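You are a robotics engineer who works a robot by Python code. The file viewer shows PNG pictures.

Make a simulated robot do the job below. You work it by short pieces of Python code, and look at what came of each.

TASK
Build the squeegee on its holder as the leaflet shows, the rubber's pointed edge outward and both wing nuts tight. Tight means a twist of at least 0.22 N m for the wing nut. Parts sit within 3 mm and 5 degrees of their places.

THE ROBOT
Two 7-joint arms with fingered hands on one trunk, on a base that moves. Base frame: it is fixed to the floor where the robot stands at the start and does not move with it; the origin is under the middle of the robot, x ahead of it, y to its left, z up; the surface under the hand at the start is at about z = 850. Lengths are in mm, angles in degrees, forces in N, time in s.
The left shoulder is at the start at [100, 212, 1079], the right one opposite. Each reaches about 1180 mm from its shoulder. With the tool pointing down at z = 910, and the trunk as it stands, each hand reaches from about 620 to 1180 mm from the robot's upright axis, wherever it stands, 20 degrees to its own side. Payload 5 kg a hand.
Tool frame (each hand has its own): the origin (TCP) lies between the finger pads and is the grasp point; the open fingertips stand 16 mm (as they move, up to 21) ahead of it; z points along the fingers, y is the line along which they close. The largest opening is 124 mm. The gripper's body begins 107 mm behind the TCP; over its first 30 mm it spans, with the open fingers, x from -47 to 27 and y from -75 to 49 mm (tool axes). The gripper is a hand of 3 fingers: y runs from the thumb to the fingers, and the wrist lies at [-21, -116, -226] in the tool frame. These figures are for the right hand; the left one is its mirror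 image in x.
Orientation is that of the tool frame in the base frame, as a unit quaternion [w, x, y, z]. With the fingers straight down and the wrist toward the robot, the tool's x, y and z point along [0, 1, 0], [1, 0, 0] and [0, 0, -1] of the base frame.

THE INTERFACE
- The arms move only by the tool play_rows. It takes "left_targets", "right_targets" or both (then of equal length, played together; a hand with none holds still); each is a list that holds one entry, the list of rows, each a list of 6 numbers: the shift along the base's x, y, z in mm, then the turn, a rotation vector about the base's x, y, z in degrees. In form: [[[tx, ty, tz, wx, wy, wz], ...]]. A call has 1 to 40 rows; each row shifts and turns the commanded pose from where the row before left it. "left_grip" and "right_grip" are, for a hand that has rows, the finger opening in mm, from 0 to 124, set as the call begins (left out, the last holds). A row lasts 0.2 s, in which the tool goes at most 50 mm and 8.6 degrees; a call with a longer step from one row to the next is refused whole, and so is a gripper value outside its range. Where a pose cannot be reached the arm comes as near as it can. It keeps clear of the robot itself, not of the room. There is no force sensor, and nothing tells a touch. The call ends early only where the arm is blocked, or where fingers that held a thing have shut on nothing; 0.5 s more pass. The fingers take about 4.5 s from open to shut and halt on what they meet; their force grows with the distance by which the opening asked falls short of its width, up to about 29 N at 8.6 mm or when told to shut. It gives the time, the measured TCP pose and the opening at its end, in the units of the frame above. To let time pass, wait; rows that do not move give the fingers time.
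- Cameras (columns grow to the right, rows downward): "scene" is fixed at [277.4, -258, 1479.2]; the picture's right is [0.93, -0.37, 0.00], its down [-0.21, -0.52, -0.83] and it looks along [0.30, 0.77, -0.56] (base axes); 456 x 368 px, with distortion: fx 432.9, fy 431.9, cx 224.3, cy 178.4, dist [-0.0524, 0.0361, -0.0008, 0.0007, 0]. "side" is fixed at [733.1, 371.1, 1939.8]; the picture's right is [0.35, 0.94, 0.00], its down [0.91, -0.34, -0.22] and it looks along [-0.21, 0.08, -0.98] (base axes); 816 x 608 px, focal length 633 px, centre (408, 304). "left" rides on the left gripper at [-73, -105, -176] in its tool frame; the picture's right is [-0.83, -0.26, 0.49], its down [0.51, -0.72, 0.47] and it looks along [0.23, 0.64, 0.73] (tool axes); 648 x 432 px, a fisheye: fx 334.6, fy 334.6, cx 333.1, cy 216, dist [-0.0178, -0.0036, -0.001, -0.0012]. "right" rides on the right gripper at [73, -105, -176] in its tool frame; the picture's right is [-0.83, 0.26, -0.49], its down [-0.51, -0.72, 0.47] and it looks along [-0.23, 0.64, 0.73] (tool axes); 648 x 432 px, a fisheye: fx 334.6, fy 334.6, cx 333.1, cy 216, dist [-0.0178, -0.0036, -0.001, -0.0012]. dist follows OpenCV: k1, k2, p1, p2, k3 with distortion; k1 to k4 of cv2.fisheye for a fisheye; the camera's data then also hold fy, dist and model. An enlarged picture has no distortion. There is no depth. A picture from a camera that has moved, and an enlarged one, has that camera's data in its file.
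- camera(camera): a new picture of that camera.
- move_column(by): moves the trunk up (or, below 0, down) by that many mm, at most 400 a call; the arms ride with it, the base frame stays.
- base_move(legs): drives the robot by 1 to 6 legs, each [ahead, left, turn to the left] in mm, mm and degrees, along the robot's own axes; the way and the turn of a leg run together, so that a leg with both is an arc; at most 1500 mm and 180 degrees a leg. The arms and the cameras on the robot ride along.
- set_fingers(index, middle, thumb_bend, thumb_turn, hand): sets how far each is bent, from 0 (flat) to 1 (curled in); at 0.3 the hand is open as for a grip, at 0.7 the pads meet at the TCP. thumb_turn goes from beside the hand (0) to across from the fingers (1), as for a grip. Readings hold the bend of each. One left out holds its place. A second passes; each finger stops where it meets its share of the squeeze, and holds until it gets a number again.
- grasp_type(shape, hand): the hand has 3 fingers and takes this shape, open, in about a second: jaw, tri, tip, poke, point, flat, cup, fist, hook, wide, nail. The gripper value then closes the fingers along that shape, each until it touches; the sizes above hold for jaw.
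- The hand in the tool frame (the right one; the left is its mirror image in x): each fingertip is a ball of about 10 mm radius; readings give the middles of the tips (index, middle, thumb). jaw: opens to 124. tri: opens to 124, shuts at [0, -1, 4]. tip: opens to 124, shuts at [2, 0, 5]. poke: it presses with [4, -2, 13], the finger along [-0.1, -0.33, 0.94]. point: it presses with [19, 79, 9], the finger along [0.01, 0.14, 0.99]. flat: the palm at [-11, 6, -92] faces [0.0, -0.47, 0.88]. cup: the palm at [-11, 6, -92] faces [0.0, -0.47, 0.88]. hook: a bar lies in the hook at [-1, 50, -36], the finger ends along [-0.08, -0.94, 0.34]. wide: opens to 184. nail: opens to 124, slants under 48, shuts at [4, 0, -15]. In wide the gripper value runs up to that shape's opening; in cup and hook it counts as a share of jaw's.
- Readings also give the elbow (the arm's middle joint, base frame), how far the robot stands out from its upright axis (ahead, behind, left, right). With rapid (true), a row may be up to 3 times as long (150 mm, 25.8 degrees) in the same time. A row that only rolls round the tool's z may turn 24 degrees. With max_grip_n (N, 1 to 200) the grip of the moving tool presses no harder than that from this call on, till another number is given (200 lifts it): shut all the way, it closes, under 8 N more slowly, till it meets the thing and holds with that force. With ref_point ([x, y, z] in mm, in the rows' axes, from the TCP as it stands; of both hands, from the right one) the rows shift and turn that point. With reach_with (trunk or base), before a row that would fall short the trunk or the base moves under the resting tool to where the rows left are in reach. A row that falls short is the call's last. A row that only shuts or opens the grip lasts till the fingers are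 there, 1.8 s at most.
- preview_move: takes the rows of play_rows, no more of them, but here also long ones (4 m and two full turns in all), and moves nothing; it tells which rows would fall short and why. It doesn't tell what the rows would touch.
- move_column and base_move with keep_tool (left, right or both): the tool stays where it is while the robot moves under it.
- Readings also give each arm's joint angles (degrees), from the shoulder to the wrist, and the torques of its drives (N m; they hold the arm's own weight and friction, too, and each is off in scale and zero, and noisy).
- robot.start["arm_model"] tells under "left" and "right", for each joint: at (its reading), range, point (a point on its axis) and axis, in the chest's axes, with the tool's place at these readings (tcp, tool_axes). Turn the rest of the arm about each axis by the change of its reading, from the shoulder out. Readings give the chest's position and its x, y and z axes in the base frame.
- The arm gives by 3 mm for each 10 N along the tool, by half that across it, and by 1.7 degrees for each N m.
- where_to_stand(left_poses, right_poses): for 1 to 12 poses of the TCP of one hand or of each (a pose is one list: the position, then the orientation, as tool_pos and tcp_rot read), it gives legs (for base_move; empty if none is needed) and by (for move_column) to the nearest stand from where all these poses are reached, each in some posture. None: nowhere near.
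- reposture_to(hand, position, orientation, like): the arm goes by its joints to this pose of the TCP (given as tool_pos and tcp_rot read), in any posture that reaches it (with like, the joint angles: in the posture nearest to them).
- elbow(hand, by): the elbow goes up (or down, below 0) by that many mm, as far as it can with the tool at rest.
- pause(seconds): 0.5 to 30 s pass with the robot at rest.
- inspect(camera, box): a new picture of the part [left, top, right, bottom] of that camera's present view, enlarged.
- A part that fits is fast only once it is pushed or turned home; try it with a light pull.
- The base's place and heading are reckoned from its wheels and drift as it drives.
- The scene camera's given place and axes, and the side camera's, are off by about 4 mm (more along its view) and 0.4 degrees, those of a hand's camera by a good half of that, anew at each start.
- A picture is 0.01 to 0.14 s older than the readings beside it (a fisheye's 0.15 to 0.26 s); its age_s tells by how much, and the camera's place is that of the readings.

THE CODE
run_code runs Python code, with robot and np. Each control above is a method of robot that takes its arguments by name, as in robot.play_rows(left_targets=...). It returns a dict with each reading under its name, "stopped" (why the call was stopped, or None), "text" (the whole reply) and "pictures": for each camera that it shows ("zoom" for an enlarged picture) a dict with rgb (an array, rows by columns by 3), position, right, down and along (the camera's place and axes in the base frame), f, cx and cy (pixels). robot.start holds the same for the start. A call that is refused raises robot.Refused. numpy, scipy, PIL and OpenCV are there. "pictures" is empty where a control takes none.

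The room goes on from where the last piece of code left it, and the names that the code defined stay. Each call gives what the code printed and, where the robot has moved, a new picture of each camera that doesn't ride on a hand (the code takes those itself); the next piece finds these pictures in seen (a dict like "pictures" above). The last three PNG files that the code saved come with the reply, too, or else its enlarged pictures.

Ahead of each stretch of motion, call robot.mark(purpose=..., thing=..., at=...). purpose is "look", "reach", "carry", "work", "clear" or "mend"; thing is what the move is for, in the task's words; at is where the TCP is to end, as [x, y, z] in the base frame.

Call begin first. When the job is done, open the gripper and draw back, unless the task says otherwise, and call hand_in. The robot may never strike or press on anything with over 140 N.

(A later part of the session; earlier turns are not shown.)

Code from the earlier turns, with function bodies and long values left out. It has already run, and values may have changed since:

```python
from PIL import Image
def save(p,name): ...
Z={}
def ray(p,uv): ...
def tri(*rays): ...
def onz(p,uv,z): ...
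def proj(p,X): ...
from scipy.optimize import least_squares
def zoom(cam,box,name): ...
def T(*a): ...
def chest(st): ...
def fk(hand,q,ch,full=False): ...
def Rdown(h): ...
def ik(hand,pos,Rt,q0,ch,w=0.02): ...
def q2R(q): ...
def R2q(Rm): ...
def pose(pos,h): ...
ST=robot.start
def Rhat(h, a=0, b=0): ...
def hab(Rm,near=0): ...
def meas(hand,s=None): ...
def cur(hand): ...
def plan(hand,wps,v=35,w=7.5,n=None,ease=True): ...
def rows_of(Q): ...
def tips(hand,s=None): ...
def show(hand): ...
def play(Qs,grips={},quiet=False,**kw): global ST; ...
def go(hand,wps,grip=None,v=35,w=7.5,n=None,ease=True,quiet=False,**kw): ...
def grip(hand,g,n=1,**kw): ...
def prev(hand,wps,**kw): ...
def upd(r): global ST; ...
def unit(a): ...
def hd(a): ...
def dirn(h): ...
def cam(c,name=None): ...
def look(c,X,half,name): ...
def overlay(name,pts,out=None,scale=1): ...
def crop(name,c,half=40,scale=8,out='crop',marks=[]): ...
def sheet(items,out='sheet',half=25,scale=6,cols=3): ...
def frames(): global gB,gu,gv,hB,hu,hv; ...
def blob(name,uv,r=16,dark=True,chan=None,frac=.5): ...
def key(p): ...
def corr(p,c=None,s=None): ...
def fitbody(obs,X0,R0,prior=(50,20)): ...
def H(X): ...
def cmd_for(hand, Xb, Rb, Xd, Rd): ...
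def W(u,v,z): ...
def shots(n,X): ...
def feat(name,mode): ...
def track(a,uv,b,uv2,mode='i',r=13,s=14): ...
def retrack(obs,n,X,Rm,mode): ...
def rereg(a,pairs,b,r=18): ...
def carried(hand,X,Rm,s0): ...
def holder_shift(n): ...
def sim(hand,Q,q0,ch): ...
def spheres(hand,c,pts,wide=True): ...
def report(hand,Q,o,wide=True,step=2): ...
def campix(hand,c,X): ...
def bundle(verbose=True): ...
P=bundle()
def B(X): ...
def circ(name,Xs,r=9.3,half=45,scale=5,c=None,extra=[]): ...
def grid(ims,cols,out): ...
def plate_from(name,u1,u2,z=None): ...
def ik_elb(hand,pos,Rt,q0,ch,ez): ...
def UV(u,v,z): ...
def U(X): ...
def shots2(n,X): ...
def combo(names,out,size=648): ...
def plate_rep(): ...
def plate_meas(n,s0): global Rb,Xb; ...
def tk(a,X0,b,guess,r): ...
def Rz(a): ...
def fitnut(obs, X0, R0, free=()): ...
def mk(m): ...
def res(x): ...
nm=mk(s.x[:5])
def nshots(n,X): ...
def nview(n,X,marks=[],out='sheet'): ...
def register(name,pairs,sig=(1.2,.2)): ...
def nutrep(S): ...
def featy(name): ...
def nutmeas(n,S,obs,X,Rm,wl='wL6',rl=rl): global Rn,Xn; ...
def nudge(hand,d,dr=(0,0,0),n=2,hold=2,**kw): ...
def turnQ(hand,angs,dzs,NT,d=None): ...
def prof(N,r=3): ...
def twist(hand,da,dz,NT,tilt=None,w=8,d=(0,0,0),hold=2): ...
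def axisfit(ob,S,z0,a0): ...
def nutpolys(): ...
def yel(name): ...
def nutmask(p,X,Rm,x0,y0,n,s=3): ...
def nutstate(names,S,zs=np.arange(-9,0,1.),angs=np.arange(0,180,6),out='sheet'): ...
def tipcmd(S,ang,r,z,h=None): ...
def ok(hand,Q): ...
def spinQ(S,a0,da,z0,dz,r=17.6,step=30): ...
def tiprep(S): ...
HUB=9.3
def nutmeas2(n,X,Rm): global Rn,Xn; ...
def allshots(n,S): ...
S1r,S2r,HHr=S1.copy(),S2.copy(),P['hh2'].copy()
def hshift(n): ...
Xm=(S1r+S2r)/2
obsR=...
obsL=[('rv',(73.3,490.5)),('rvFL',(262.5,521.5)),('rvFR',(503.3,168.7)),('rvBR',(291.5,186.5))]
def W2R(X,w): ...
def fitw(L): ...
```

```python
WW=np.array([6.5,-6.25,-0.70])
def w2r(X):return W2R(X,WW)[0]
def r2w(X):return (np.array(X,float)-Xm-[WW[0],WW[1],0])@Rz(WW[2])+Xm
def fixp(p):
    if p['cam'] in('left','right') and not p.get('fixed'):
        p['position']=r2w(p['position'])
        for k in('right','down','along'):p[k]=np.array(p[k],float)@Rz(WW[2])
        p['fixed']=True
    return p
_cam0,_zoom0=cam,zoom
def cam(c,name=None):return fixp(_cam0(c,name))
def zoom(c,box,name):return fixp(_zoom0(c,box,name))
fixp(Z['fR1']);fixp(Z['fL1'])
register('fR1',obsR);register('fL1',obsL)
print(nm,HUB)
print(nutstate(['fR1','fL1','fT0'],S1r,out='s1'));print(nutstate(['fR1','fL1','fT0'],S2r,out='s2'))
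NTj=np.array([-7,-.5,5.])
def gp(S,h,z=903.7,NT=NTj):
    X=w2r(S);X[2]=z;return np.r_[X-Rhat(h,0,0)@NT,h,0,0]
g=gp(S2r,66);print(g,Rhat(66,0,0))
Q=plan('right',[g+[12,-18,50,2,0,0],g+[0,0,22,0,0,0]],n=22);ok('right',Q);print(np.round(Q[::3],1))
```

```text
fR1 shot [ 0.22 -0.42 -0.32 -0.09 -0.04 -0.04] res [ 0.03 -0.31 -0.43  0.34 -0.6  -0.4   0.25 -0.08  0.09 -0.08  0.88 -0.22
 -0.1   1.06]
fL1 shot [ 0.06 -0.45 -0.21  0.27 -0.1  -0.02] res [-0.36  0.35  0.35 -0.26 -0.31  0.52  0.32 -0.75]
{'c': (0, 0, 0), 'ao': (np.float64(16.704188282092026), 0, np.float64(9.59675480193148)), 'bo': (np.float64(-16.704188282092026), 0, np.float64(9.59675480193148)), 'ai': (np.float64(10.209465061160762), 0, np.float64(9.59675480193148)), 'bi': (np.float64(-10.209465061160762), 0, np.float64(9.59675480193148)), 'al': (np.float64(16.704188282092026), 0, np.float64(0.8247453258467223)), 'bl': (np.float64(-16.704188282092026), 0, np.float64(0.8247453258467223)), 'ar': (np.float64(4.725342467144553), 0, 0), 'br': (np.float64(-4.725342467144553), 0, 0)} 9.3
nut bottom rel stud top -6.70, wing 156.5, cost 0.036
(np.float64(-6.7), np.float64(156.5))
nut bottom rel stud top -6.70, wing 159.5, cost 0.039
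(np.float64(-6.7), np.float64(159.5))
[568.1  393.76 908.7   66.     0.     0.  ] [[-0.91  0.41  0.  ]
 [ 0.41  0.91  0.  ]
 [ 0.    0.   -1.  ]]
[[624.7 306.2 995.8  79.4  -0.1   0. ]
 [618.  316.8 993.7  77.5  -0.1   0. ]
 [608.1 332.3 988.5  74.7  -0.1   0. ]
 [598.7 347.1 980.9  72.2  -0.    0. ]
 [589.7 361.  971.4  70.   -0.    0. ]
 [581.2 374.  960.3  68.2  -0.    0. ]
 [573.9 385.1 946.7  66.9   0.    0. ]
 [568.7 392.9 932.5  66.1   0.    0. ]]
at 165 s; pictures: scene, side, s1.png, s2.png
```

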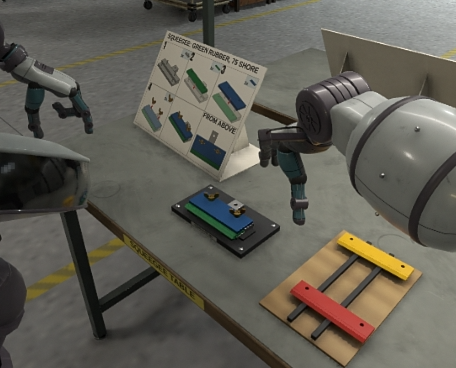

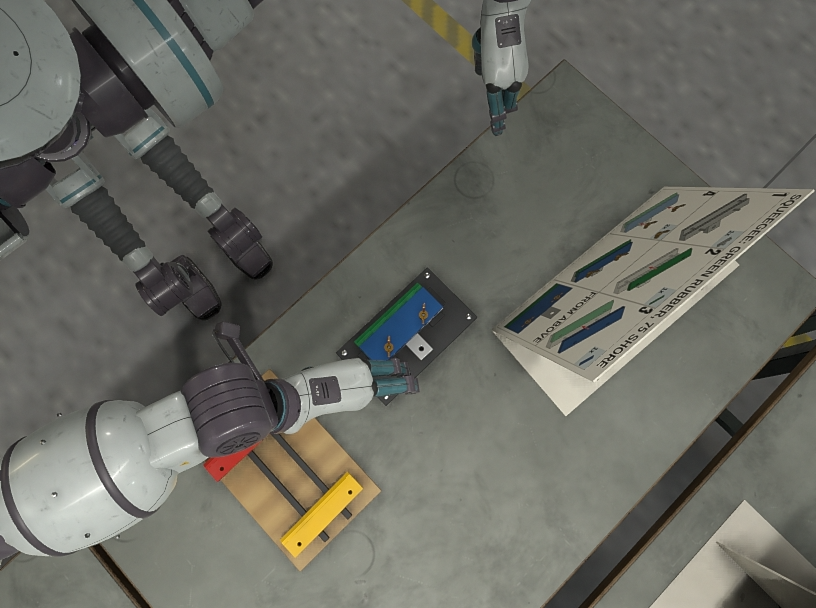

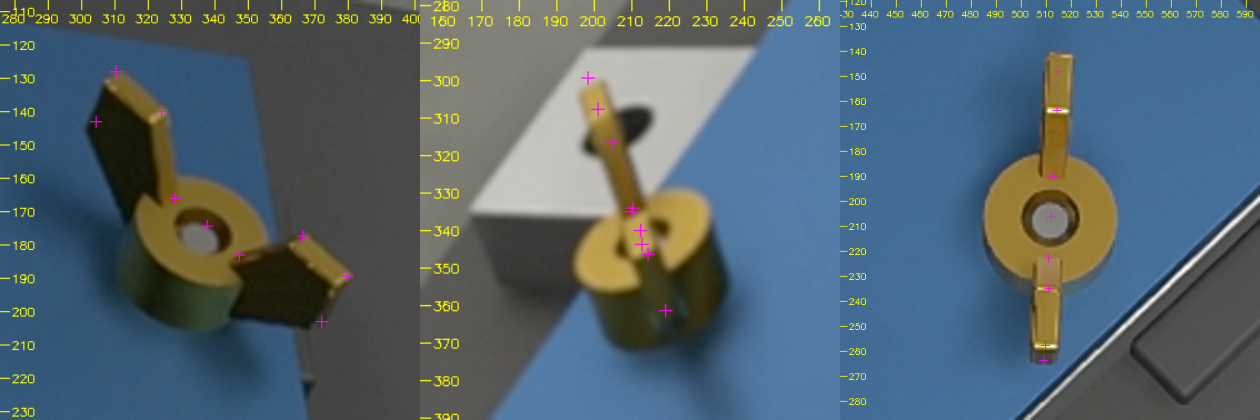

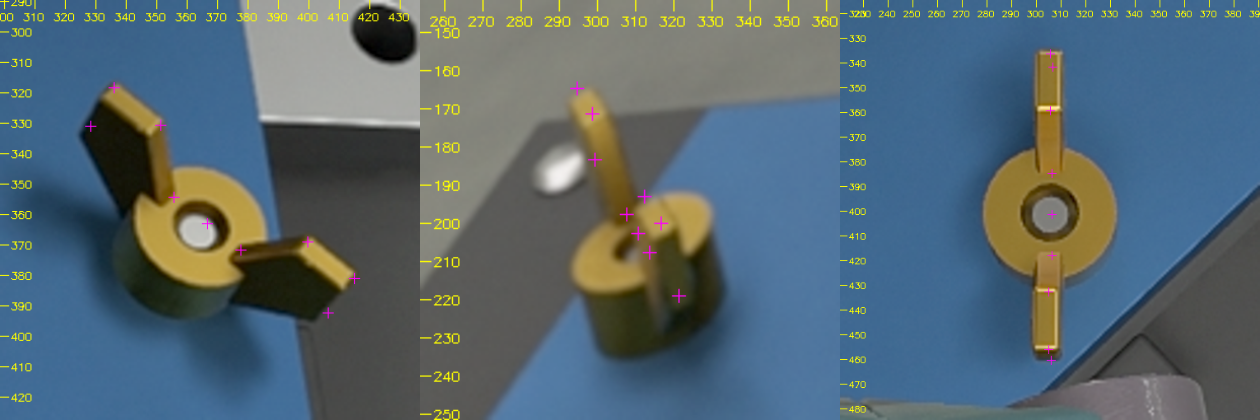

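```python
robot.mark(purpose='reach',thing='right-hand wing nut',at=[float(x) for x in g[:3]])
Q=plan('right',[g+[12,-18,50,2,0,0],g+[0,0,20,0,0,0]],n=22);ok('right',Q)
play({'right':Q},{'right':30},max_grip_n=200)
def shots(n,X):
    look('left',X,36,'nL%d'%n);look('right',X,70,'nR%d'%n);look('scene',X,38,'nS%d'%n)
def tview(n,X,out='sheet'):
    tp=np.array([r2w(t) for t in tips('right')]);ims=[]
    for k,h,s in(('nR',140,2),('nL',140,2),('nS',140,2)):
        k=k+str(n);ims.append(circ(k,tp,9.6,h,s,proj(corr(Z[k]),X+[0,0,8])[0],[X]))
    grid(ims,3,out)
shots(100,S2r);tview(100,S2r)
```

```text
right t 169.6 meas [566.4 393.7 928.6] [66.35  0.22 -0.05] cmd [568.1  393.76 928.7   66.     0.     0.  ] gap 30.3 stopped None
  tips [[7.5, 23.3, 4.9], [-15.8, 25.4, 5.1], [-0.8, -25.8, 3.5]] bend [0.6, 0.6, 0.6, 1.0]
  q [142.8, 21.4, -98.1, 110.0, 76.1, -56.5, 49.9] tau [43.35, -0.6, 19.51, -7.9, -0.53, 1.23, -1.02] elbow [628.5, -150.1, 1201.6] chest [80.2, 28.3, 1088.2]
at 170 s; pictures: scene, side, nR100.png, nS100.png, sheet.png
```

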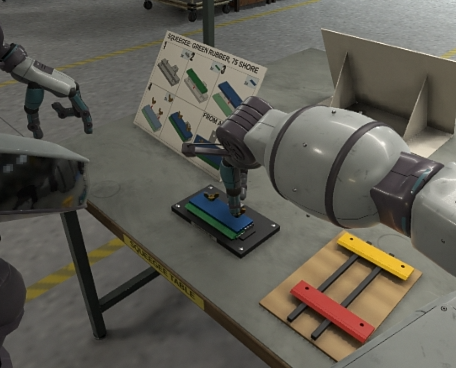

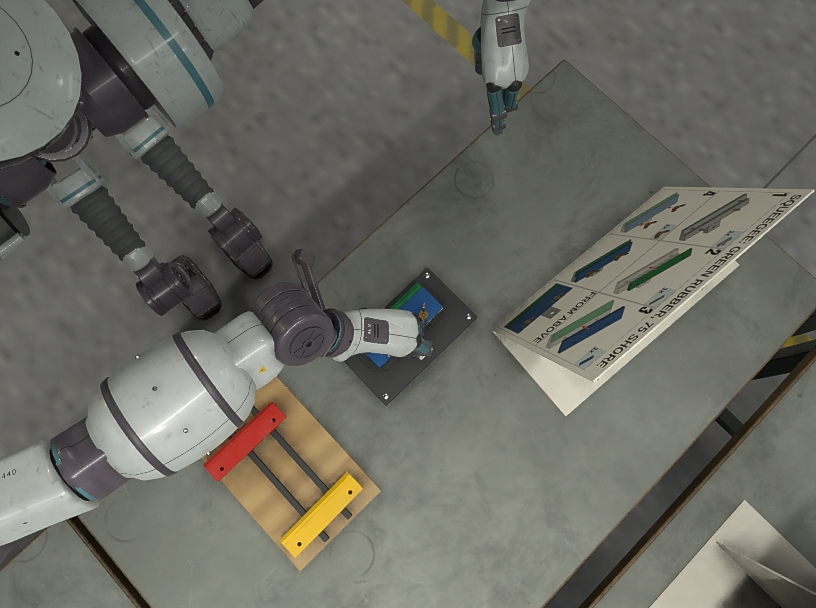

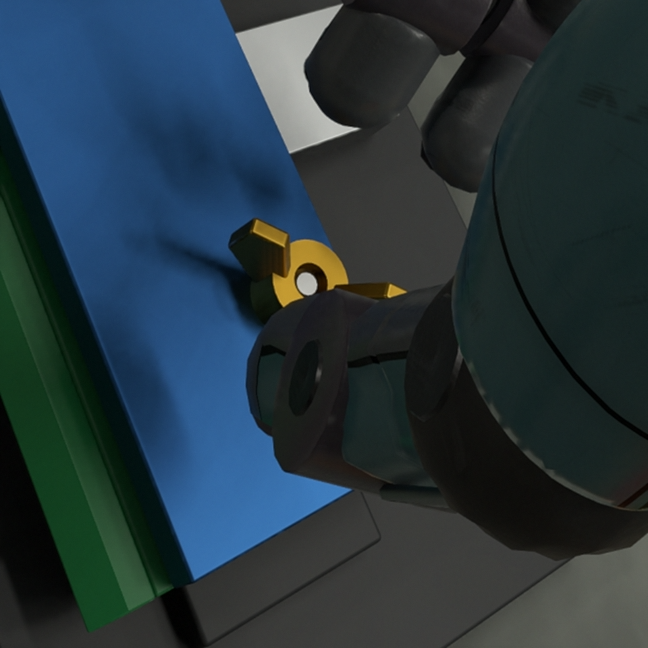

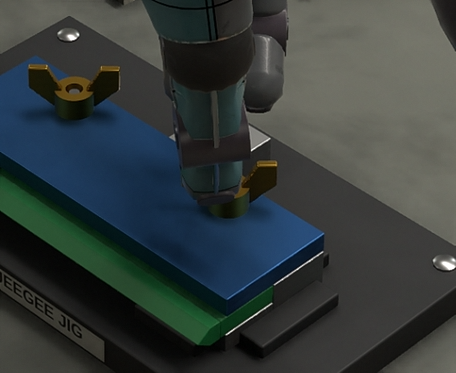

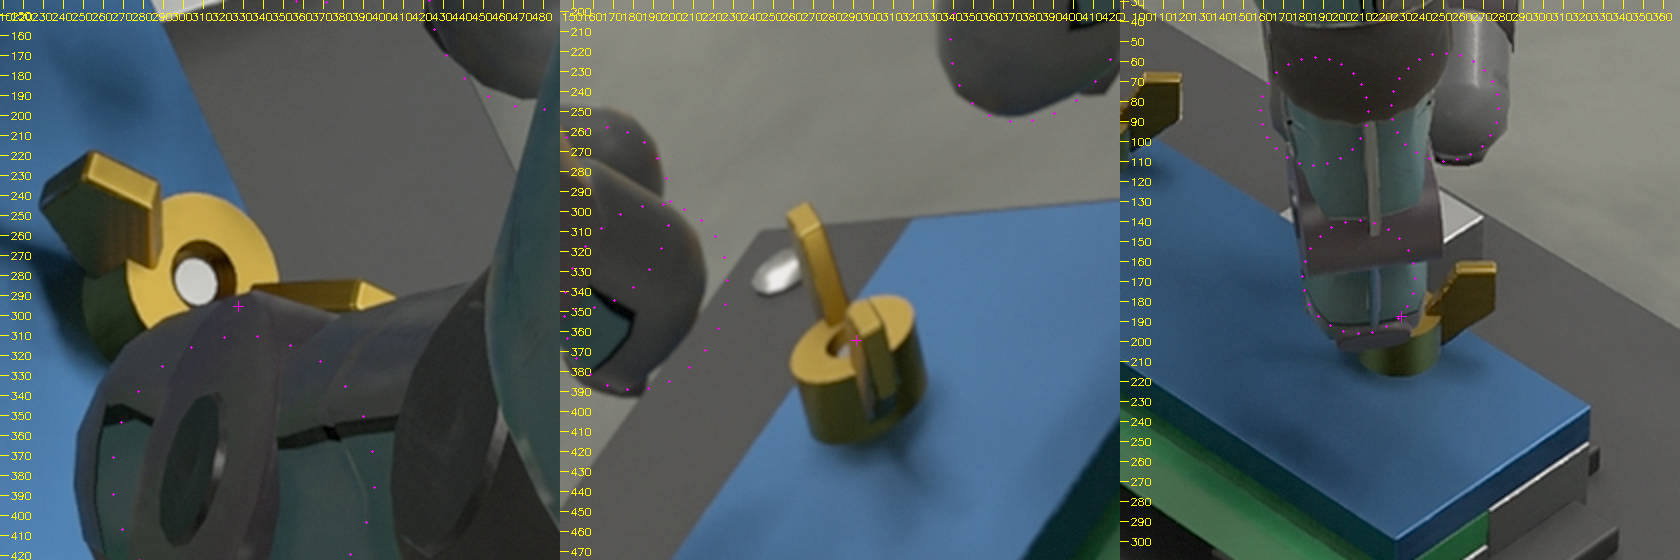

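```python
upd(robot.pause(seconds=0.5));show('right')
shots(101,S2r)
def intool(name,uv,z,s=None):
    # point on height z (true), in the right tool frame; camera place and readings share their noise
    p,Rm=meas('right',s);o,d=ray(corr(Z[name]),uv);o=(w2r(o)-p)@Rm;d=(Rz(WW[2])@d)@Rm
    zt=cur('right')[2]-z;return o+d*(zt-o[2])/d[2]
uv=track('nR100',(305.5,283),'nR101',(305.5,283),'i',16,30);print(uv,intool('nR101',uv,S2r[2]))
tview(101,S2r)
```

```text
right t 170.1 meas [566.4 393.7 928.7] [66.35  0.22 -0.05] cmd [568.1  393.76 928.7   66.     0.     0.  ] gap 30.3 stopped None
  tips [[7.5, 23.3, 4.9], [-15.8, 25.4, 5.1], [-0.8, -25.8, 3.5]] bend [0.6, 0.6, 0.6, 1.0]
  q [142.8, 21.4, -98.1, 110.0, 76.1, -56.5, 49.9] tau [43.37, -0.65, 19.11, -7.43, -0.55, 1.16, -0.77] elbow [628.5, -150.1, 1201.6] chest [80.2, 28.4, 1088.2]
[312.19 285.31] [-5.17  0.84 32.96]
at 170 s; pictures: scene, side, nR101.png, nS101.png, sheet.png
```

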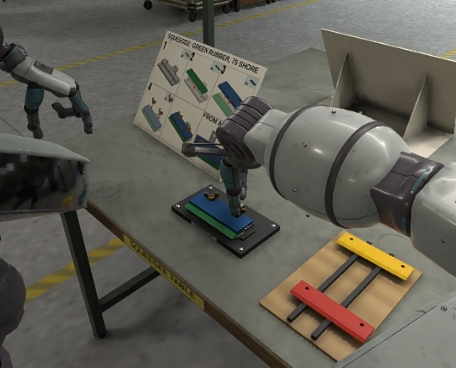

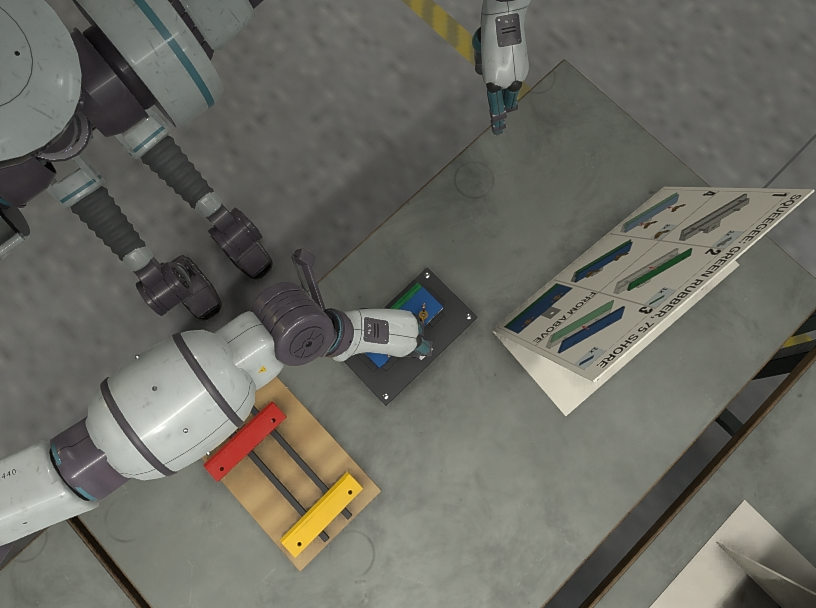

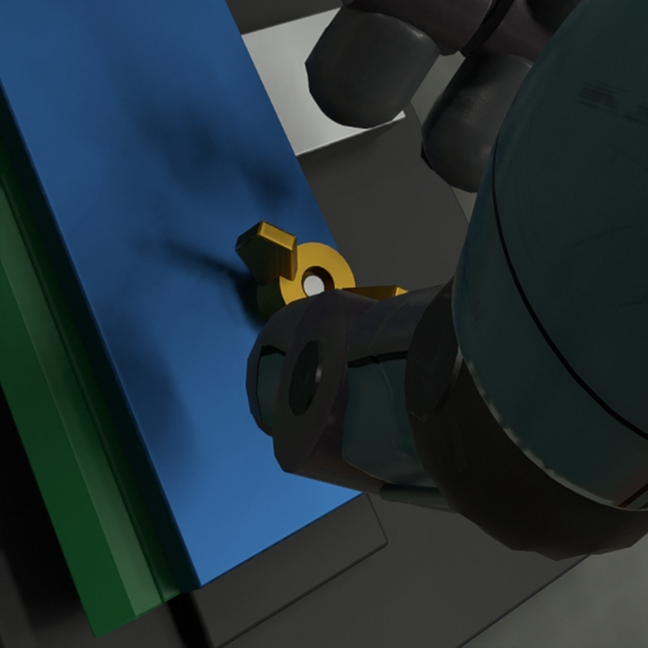

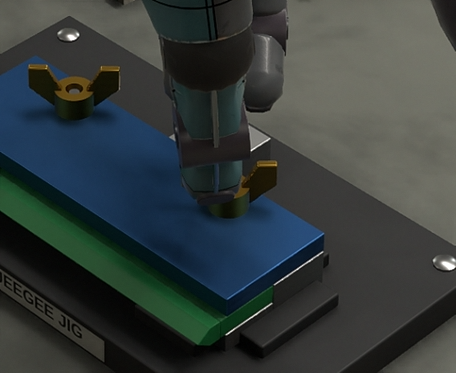

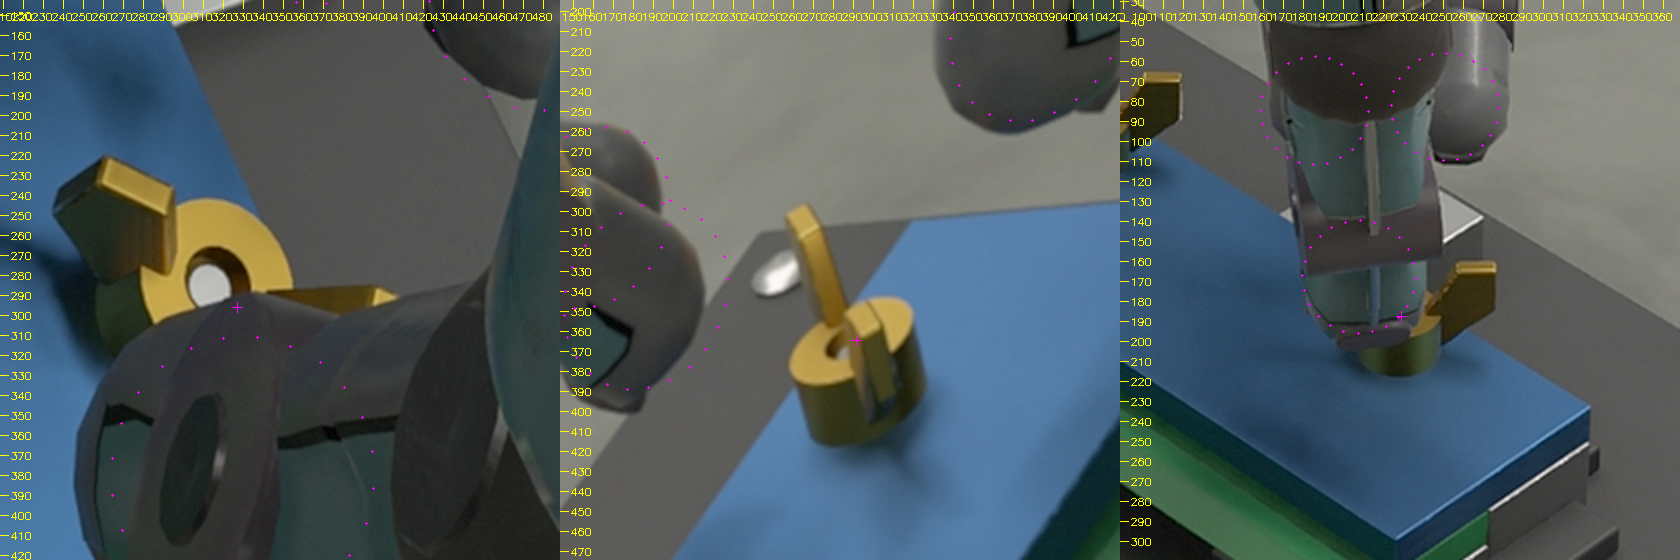

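```python
c=cur('right');Rc=Rhat(*c[3:])
for n,u in(('S2',uv),('pFR',(201,586))):
    print(n,intool('nR101',u,P[n][2])-(w2r(P[n])-c[:3])@Rc)
OFF=Rc@np.array([1.1,.9,0]);print(OFF)
g=gp(S2r,66);g[:3]+=OFF
Q=plan('right',[g],n=6);ok('right',Q)
play({'right':Q},{'right':18})
TAU0=[ST['right_joint torques']]
shots(102,S2r);tview(102,S2r)
```

```text
S2 [ 1.83  1.34 -0.  ]
pFR [1.62 2.27 0.  ]
[-0.64  1.27  0.  ]
right t 171.8 meas [565.6 395.5 909.4] [66.35  0.34 -0.07] cmd [567.47 395.03 908.7   66.     0.     0.  ] gap 17.9 stopped None
  tips [[8.2, 17.1, 4.9], [-16.1, 17.6, 5.1], [-0.1, -19.7, 3.8]] bend [0.65, 0.65, 0.64, 1.0]
  q [141.8, 21.1, -99.4, 110.2, 74.0, -55.4, 51.1] tau [42.72, -1.39, 19.37, -6.43, -0.53, 0.85, -0.93] elbow [634.2, -145.5, 1194.5] chest [79.7, 27.5, 1090.3]
at 172 s; pictures: scene, side, nR102.png, nS102.png, sheet.png
```

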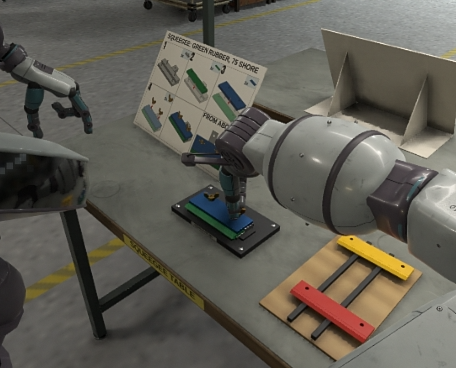

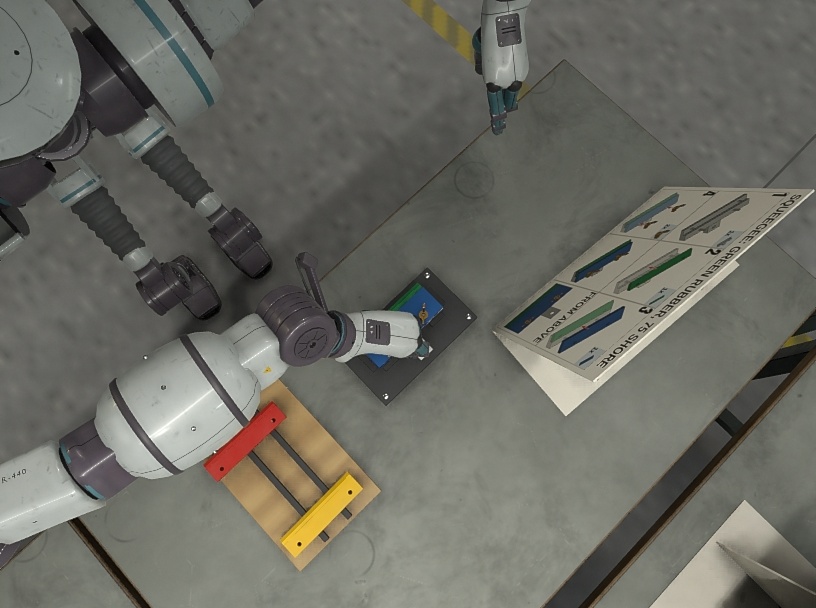

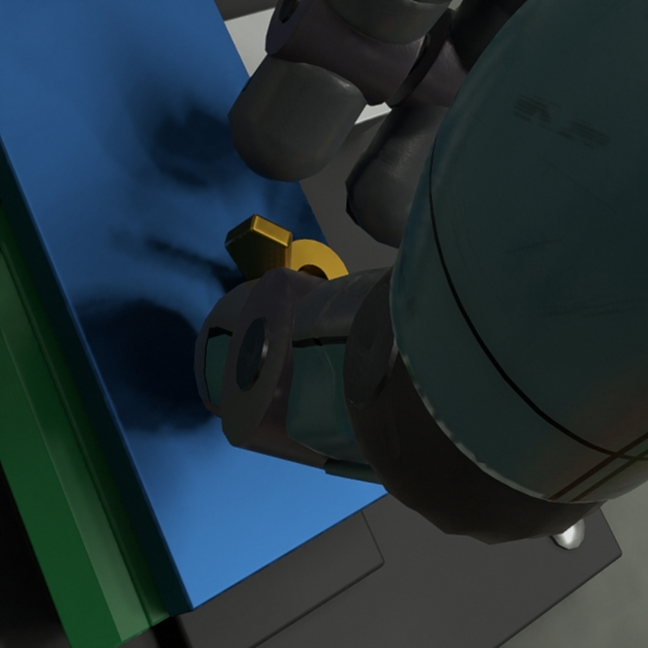

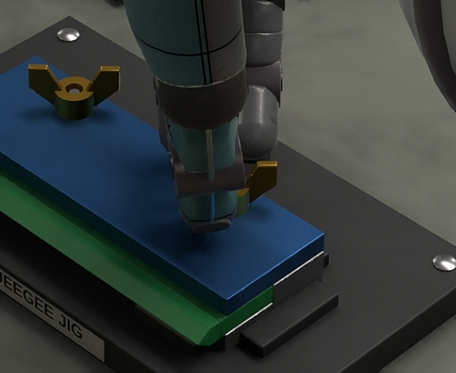

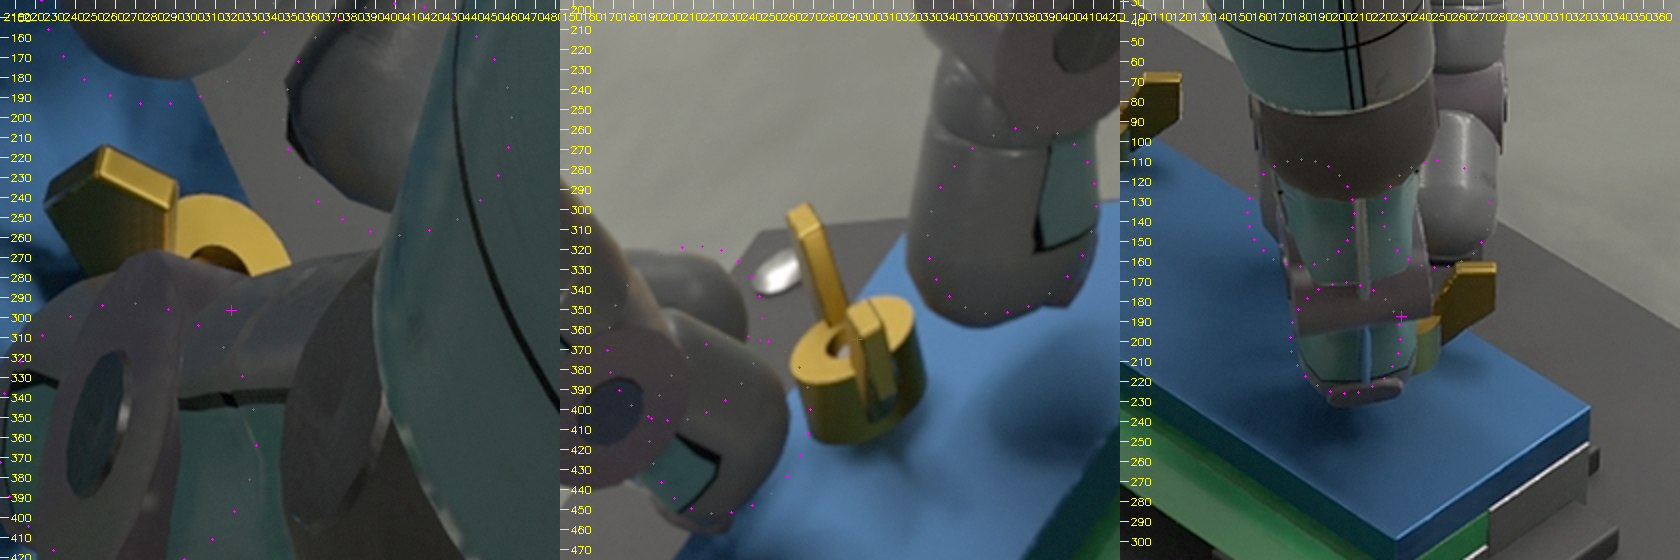

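```python
robot.mark(purpose='work',thing='right-hand wing nut',at=[float(x) for x in g[:3]])
grip('right',0,n=2)
shots(103,S2r);tview(103,S2r,'a')
Q=twist('right',-20,0,NTj,w=6,hold=2);ok('right',Q)
play({'right':Q})
shots(104,S2r);tview(104,S2r,'b')
Image.fromarray(np.vstack([np.array(Image.open(x+'.png')) for x in 'ab'])).save('sheet.png')
```

```text
right t 173.6 meas [564.7 395.  909.3] [66.1  0.   0. ] cmd [567.47 395.03 908.7   66.     0.     0.  ] gap 0.3 stopped None
  tips [[7.8, 7.3, 3.6], [-15.3, 8.0, 4.6], [-0.3, -9.6, 3.3]] bend [0.71, 0.7, 0.7, 1.0]
  q [141.8, 21.1, -99.5, 110.6, 73.3, -55.5, 51.9] tau [42.73, -1.23, 19.58, -6.05, -0.32, 0.97, -0.86] elbow [632.2, -149.0, 1191.5] chest [79.8, 27.5, 1090.2]
right t 175.8 meas [567.7 397.9 908.9] [46.06 -0.04 -0.11] cmd [568.97 396.94 908.7   46.     0.     0.  ] gap 0.3 stopped None
  tips [[7.8, 7.3, 3.6], [-15.3, 8.0, 4.6], [-0.3, -9.6, 3.3]] bend [0.71, 0.7, 0.7, 1.0]
  q [143.4, 17.6, -100.3, 111.8, 66.7, -66.8, 75.9] tau [42.64, 0.13, 18.18, -6.16, -0.84, 0.39, -0.93] elbow [624.3, -118.9, 1204.5] chest [79.8, 27.6, 1090.3]
at 176 s; pictures: scene, side, nS104.png, b.png, sheet.png
```

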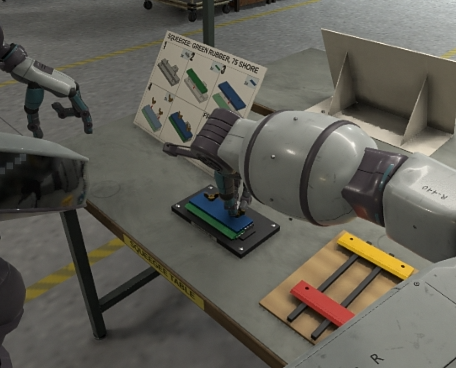

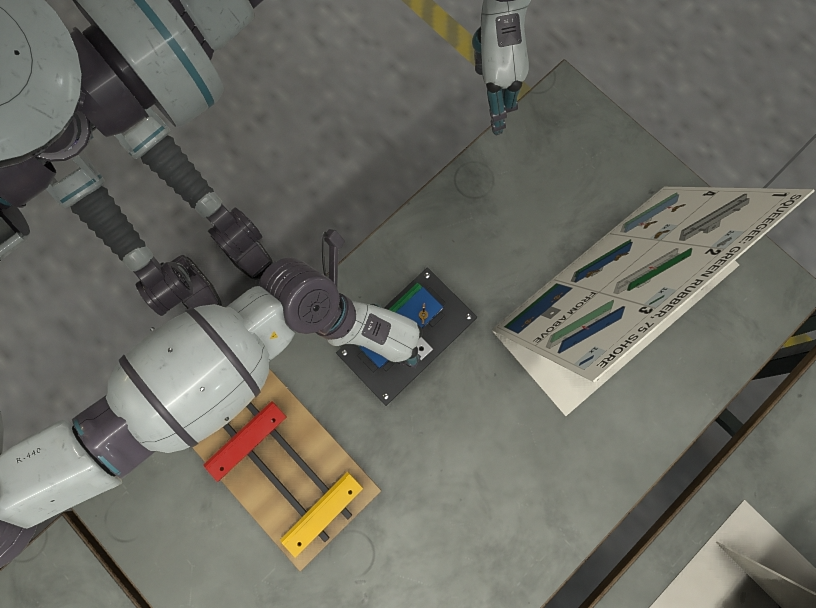

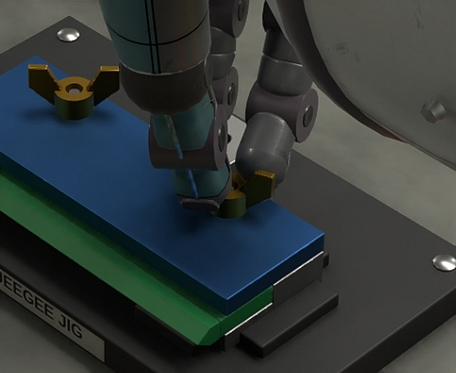

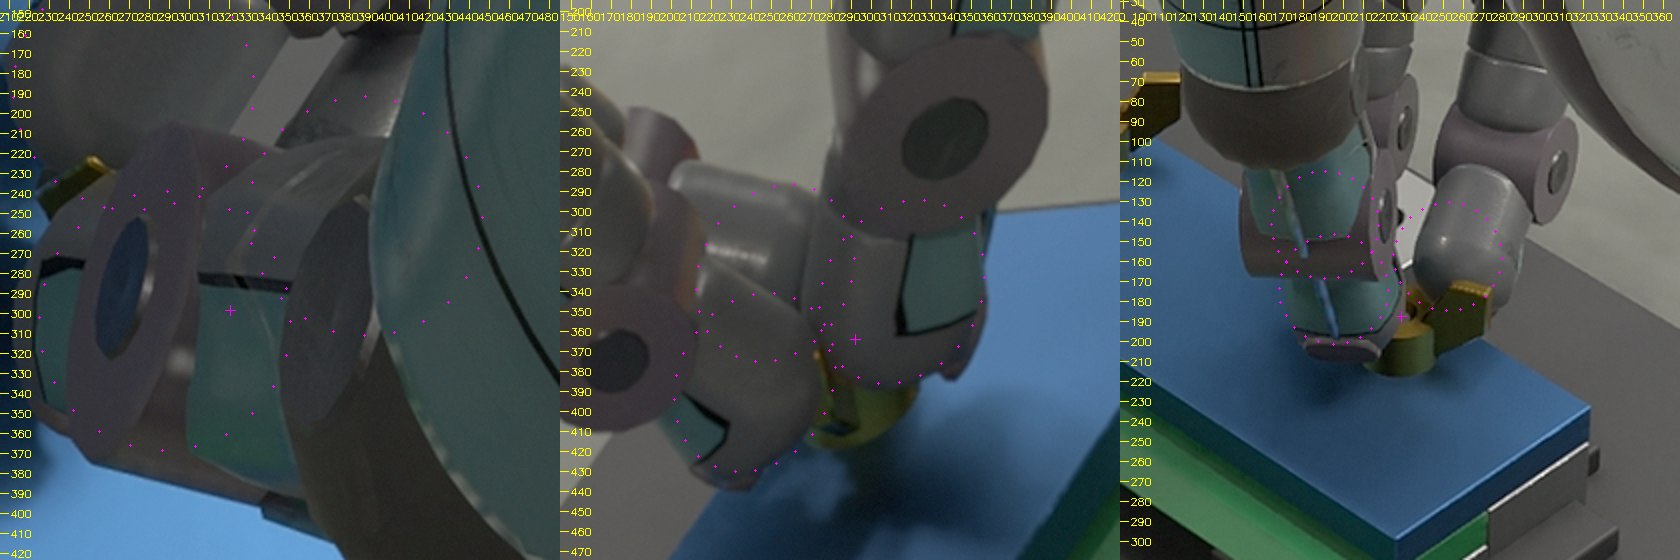

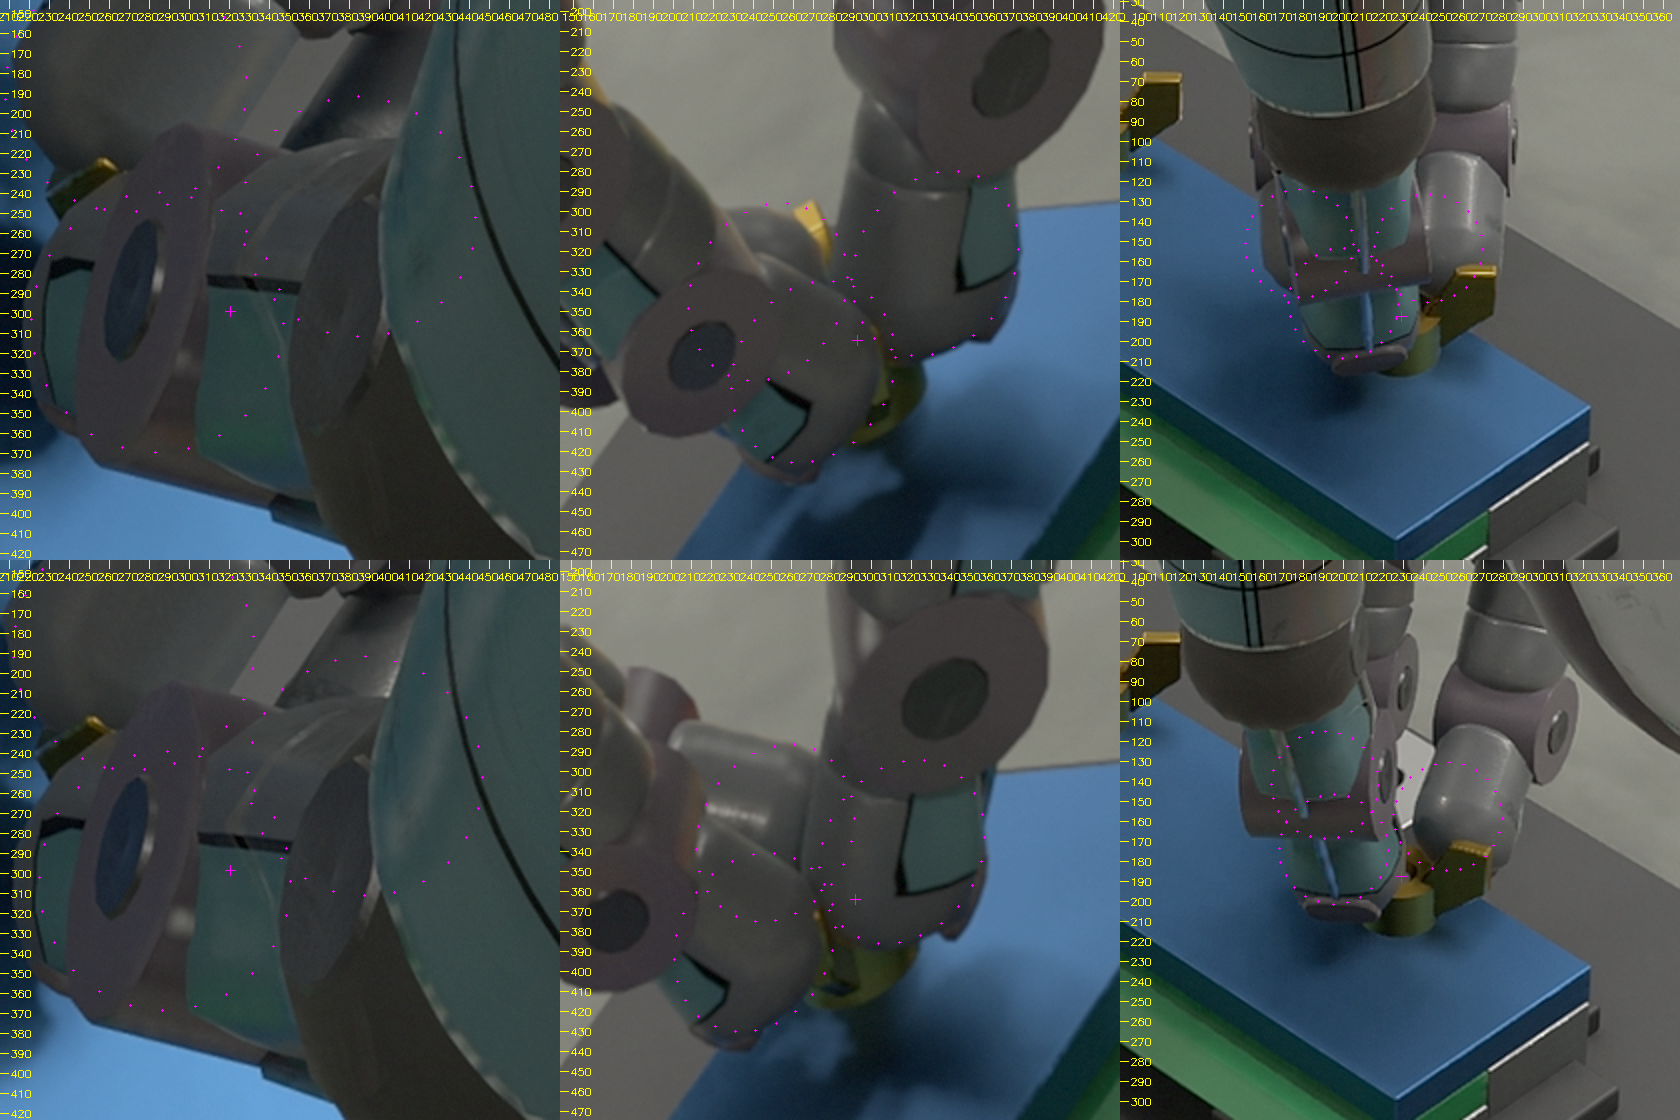

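```python
def tw(da,n,S,w=6):
    Q=twist('right',da,da/360.,NTj,w=w,hold=2);ok('right',Q)
    play({'right':Q});shots(n,S);tview(n,S,'v%d'%n)
def stack(ns):Image.fromarray(np.vstack([np.array(Image.open('v%d.png'%x)) for x in ns])).save('sheet.png')
print(robot.preview_move(right_targets=[rows_of(twist('right',-125,0,NTj,w=6,hold=0))])['text'])
tw(-25,105,S2r)
```

```text
every row is in reach
right fingertips at the last pose, as now bent (base frame): [[588.0, 388.0, 905.0], [565.0, 382.0, 904.0], [577.0, 403.0, 906.0]]
right t 177.7 meas [570.9 396.6 907.8] [21.19 -0.01 -0.41] cmd [571.62 398.44 908.63  21.     0.     0.  ] gap 0.1 stopped None
  tips [[7.8, 7.3, 3.6], [-15.3, 8.6, 5.1], [0.8, -10.1, 2.9]] bend [0.71, 0.7, 0.7, 1.0]
  q [144.9, 11.6, -101.0, 109.5, 67.5, -82.2, 99.5] tau [44.06, 0.62, 18.18, -8.65, -0.97, 0.3, -0.79] elbow [615.6, -69.9, 1221.4] chest [79.9, 27.4, 1090.1]
at 178 s; pictures: scene, side, nR105.png, nS105.png, v105.png
```

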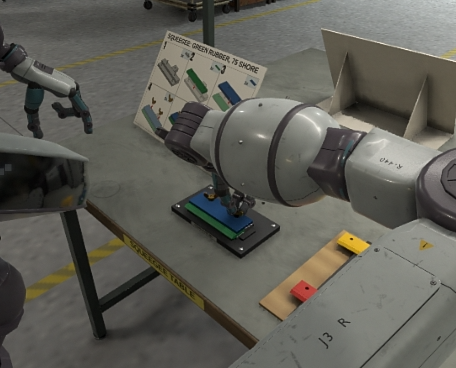

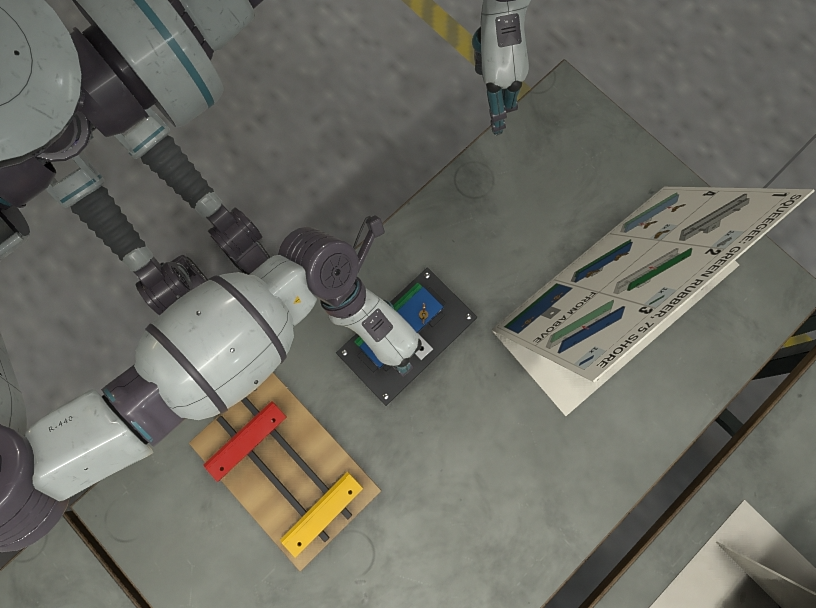

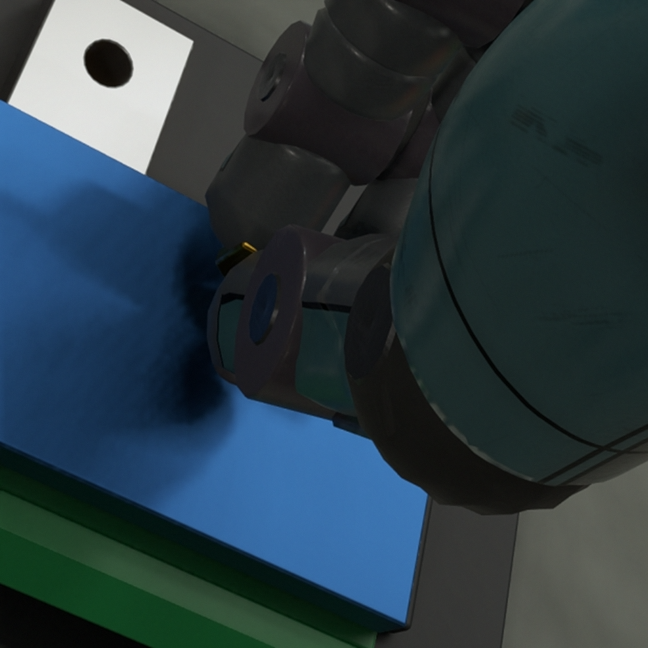

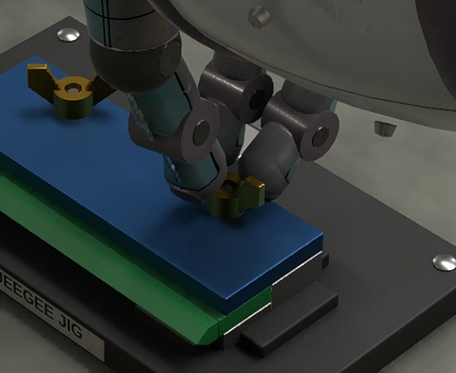

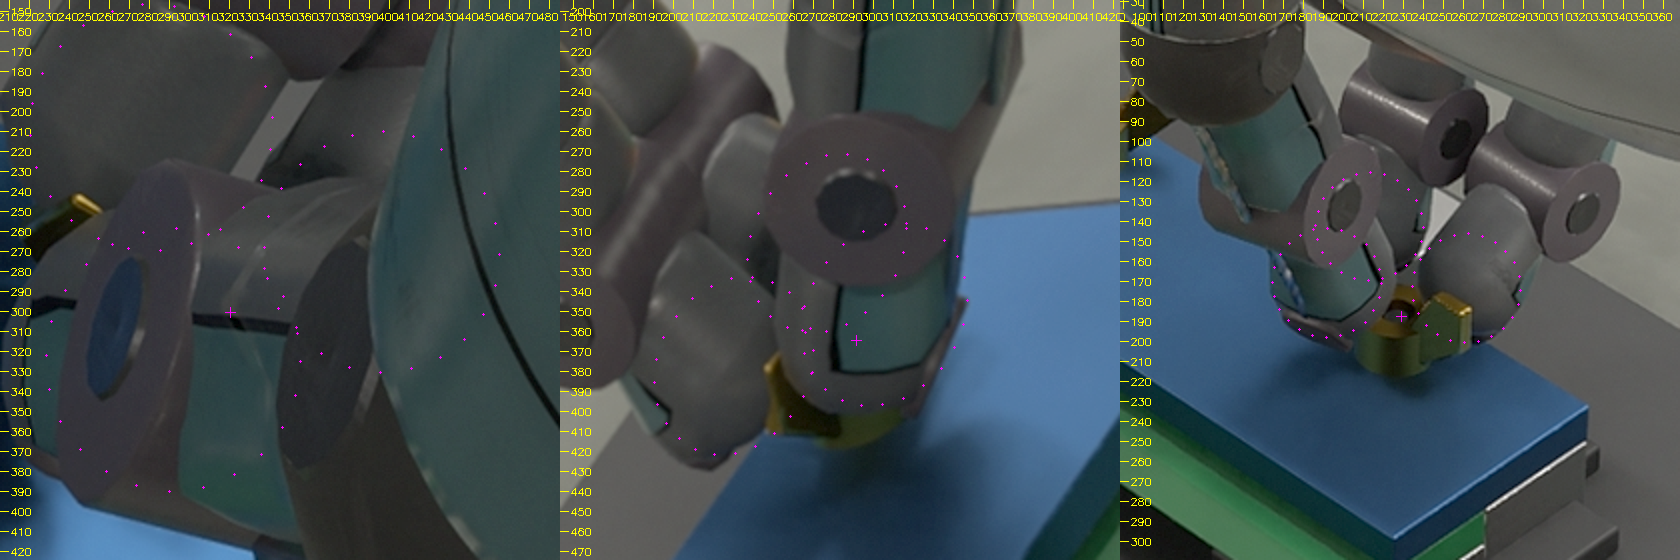

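```python
tw(-25,106,S2r)
```

```text
right t 179.6 meas [572.2 397.6 908.5] [-3.73 -0.25 -0.23] cmd [574.64 398.67 908.56  -4.     0.     0.  ] gap 0.1 stopped None
  tips [[7.8, 7.3, 3.6], [-15.3, 8.6, 5.1], [0.2, -9.7, 3.0]] bend [0.71, 0.7, 0.7, 1.0]
  q [145.3, 5.6, -101.3, 103.9, 73.8, -95.6, 120.0] tau [44.01, 1.13, 18.85, -8.65, -1.25, -0.43, -0.71] elbow [599.9, -22.1, 1222.9] chest [79.3, 28.5, 1088.7]
at 180 s; pictures: scene, side, nR106.png, nS106.png, v106.png
```

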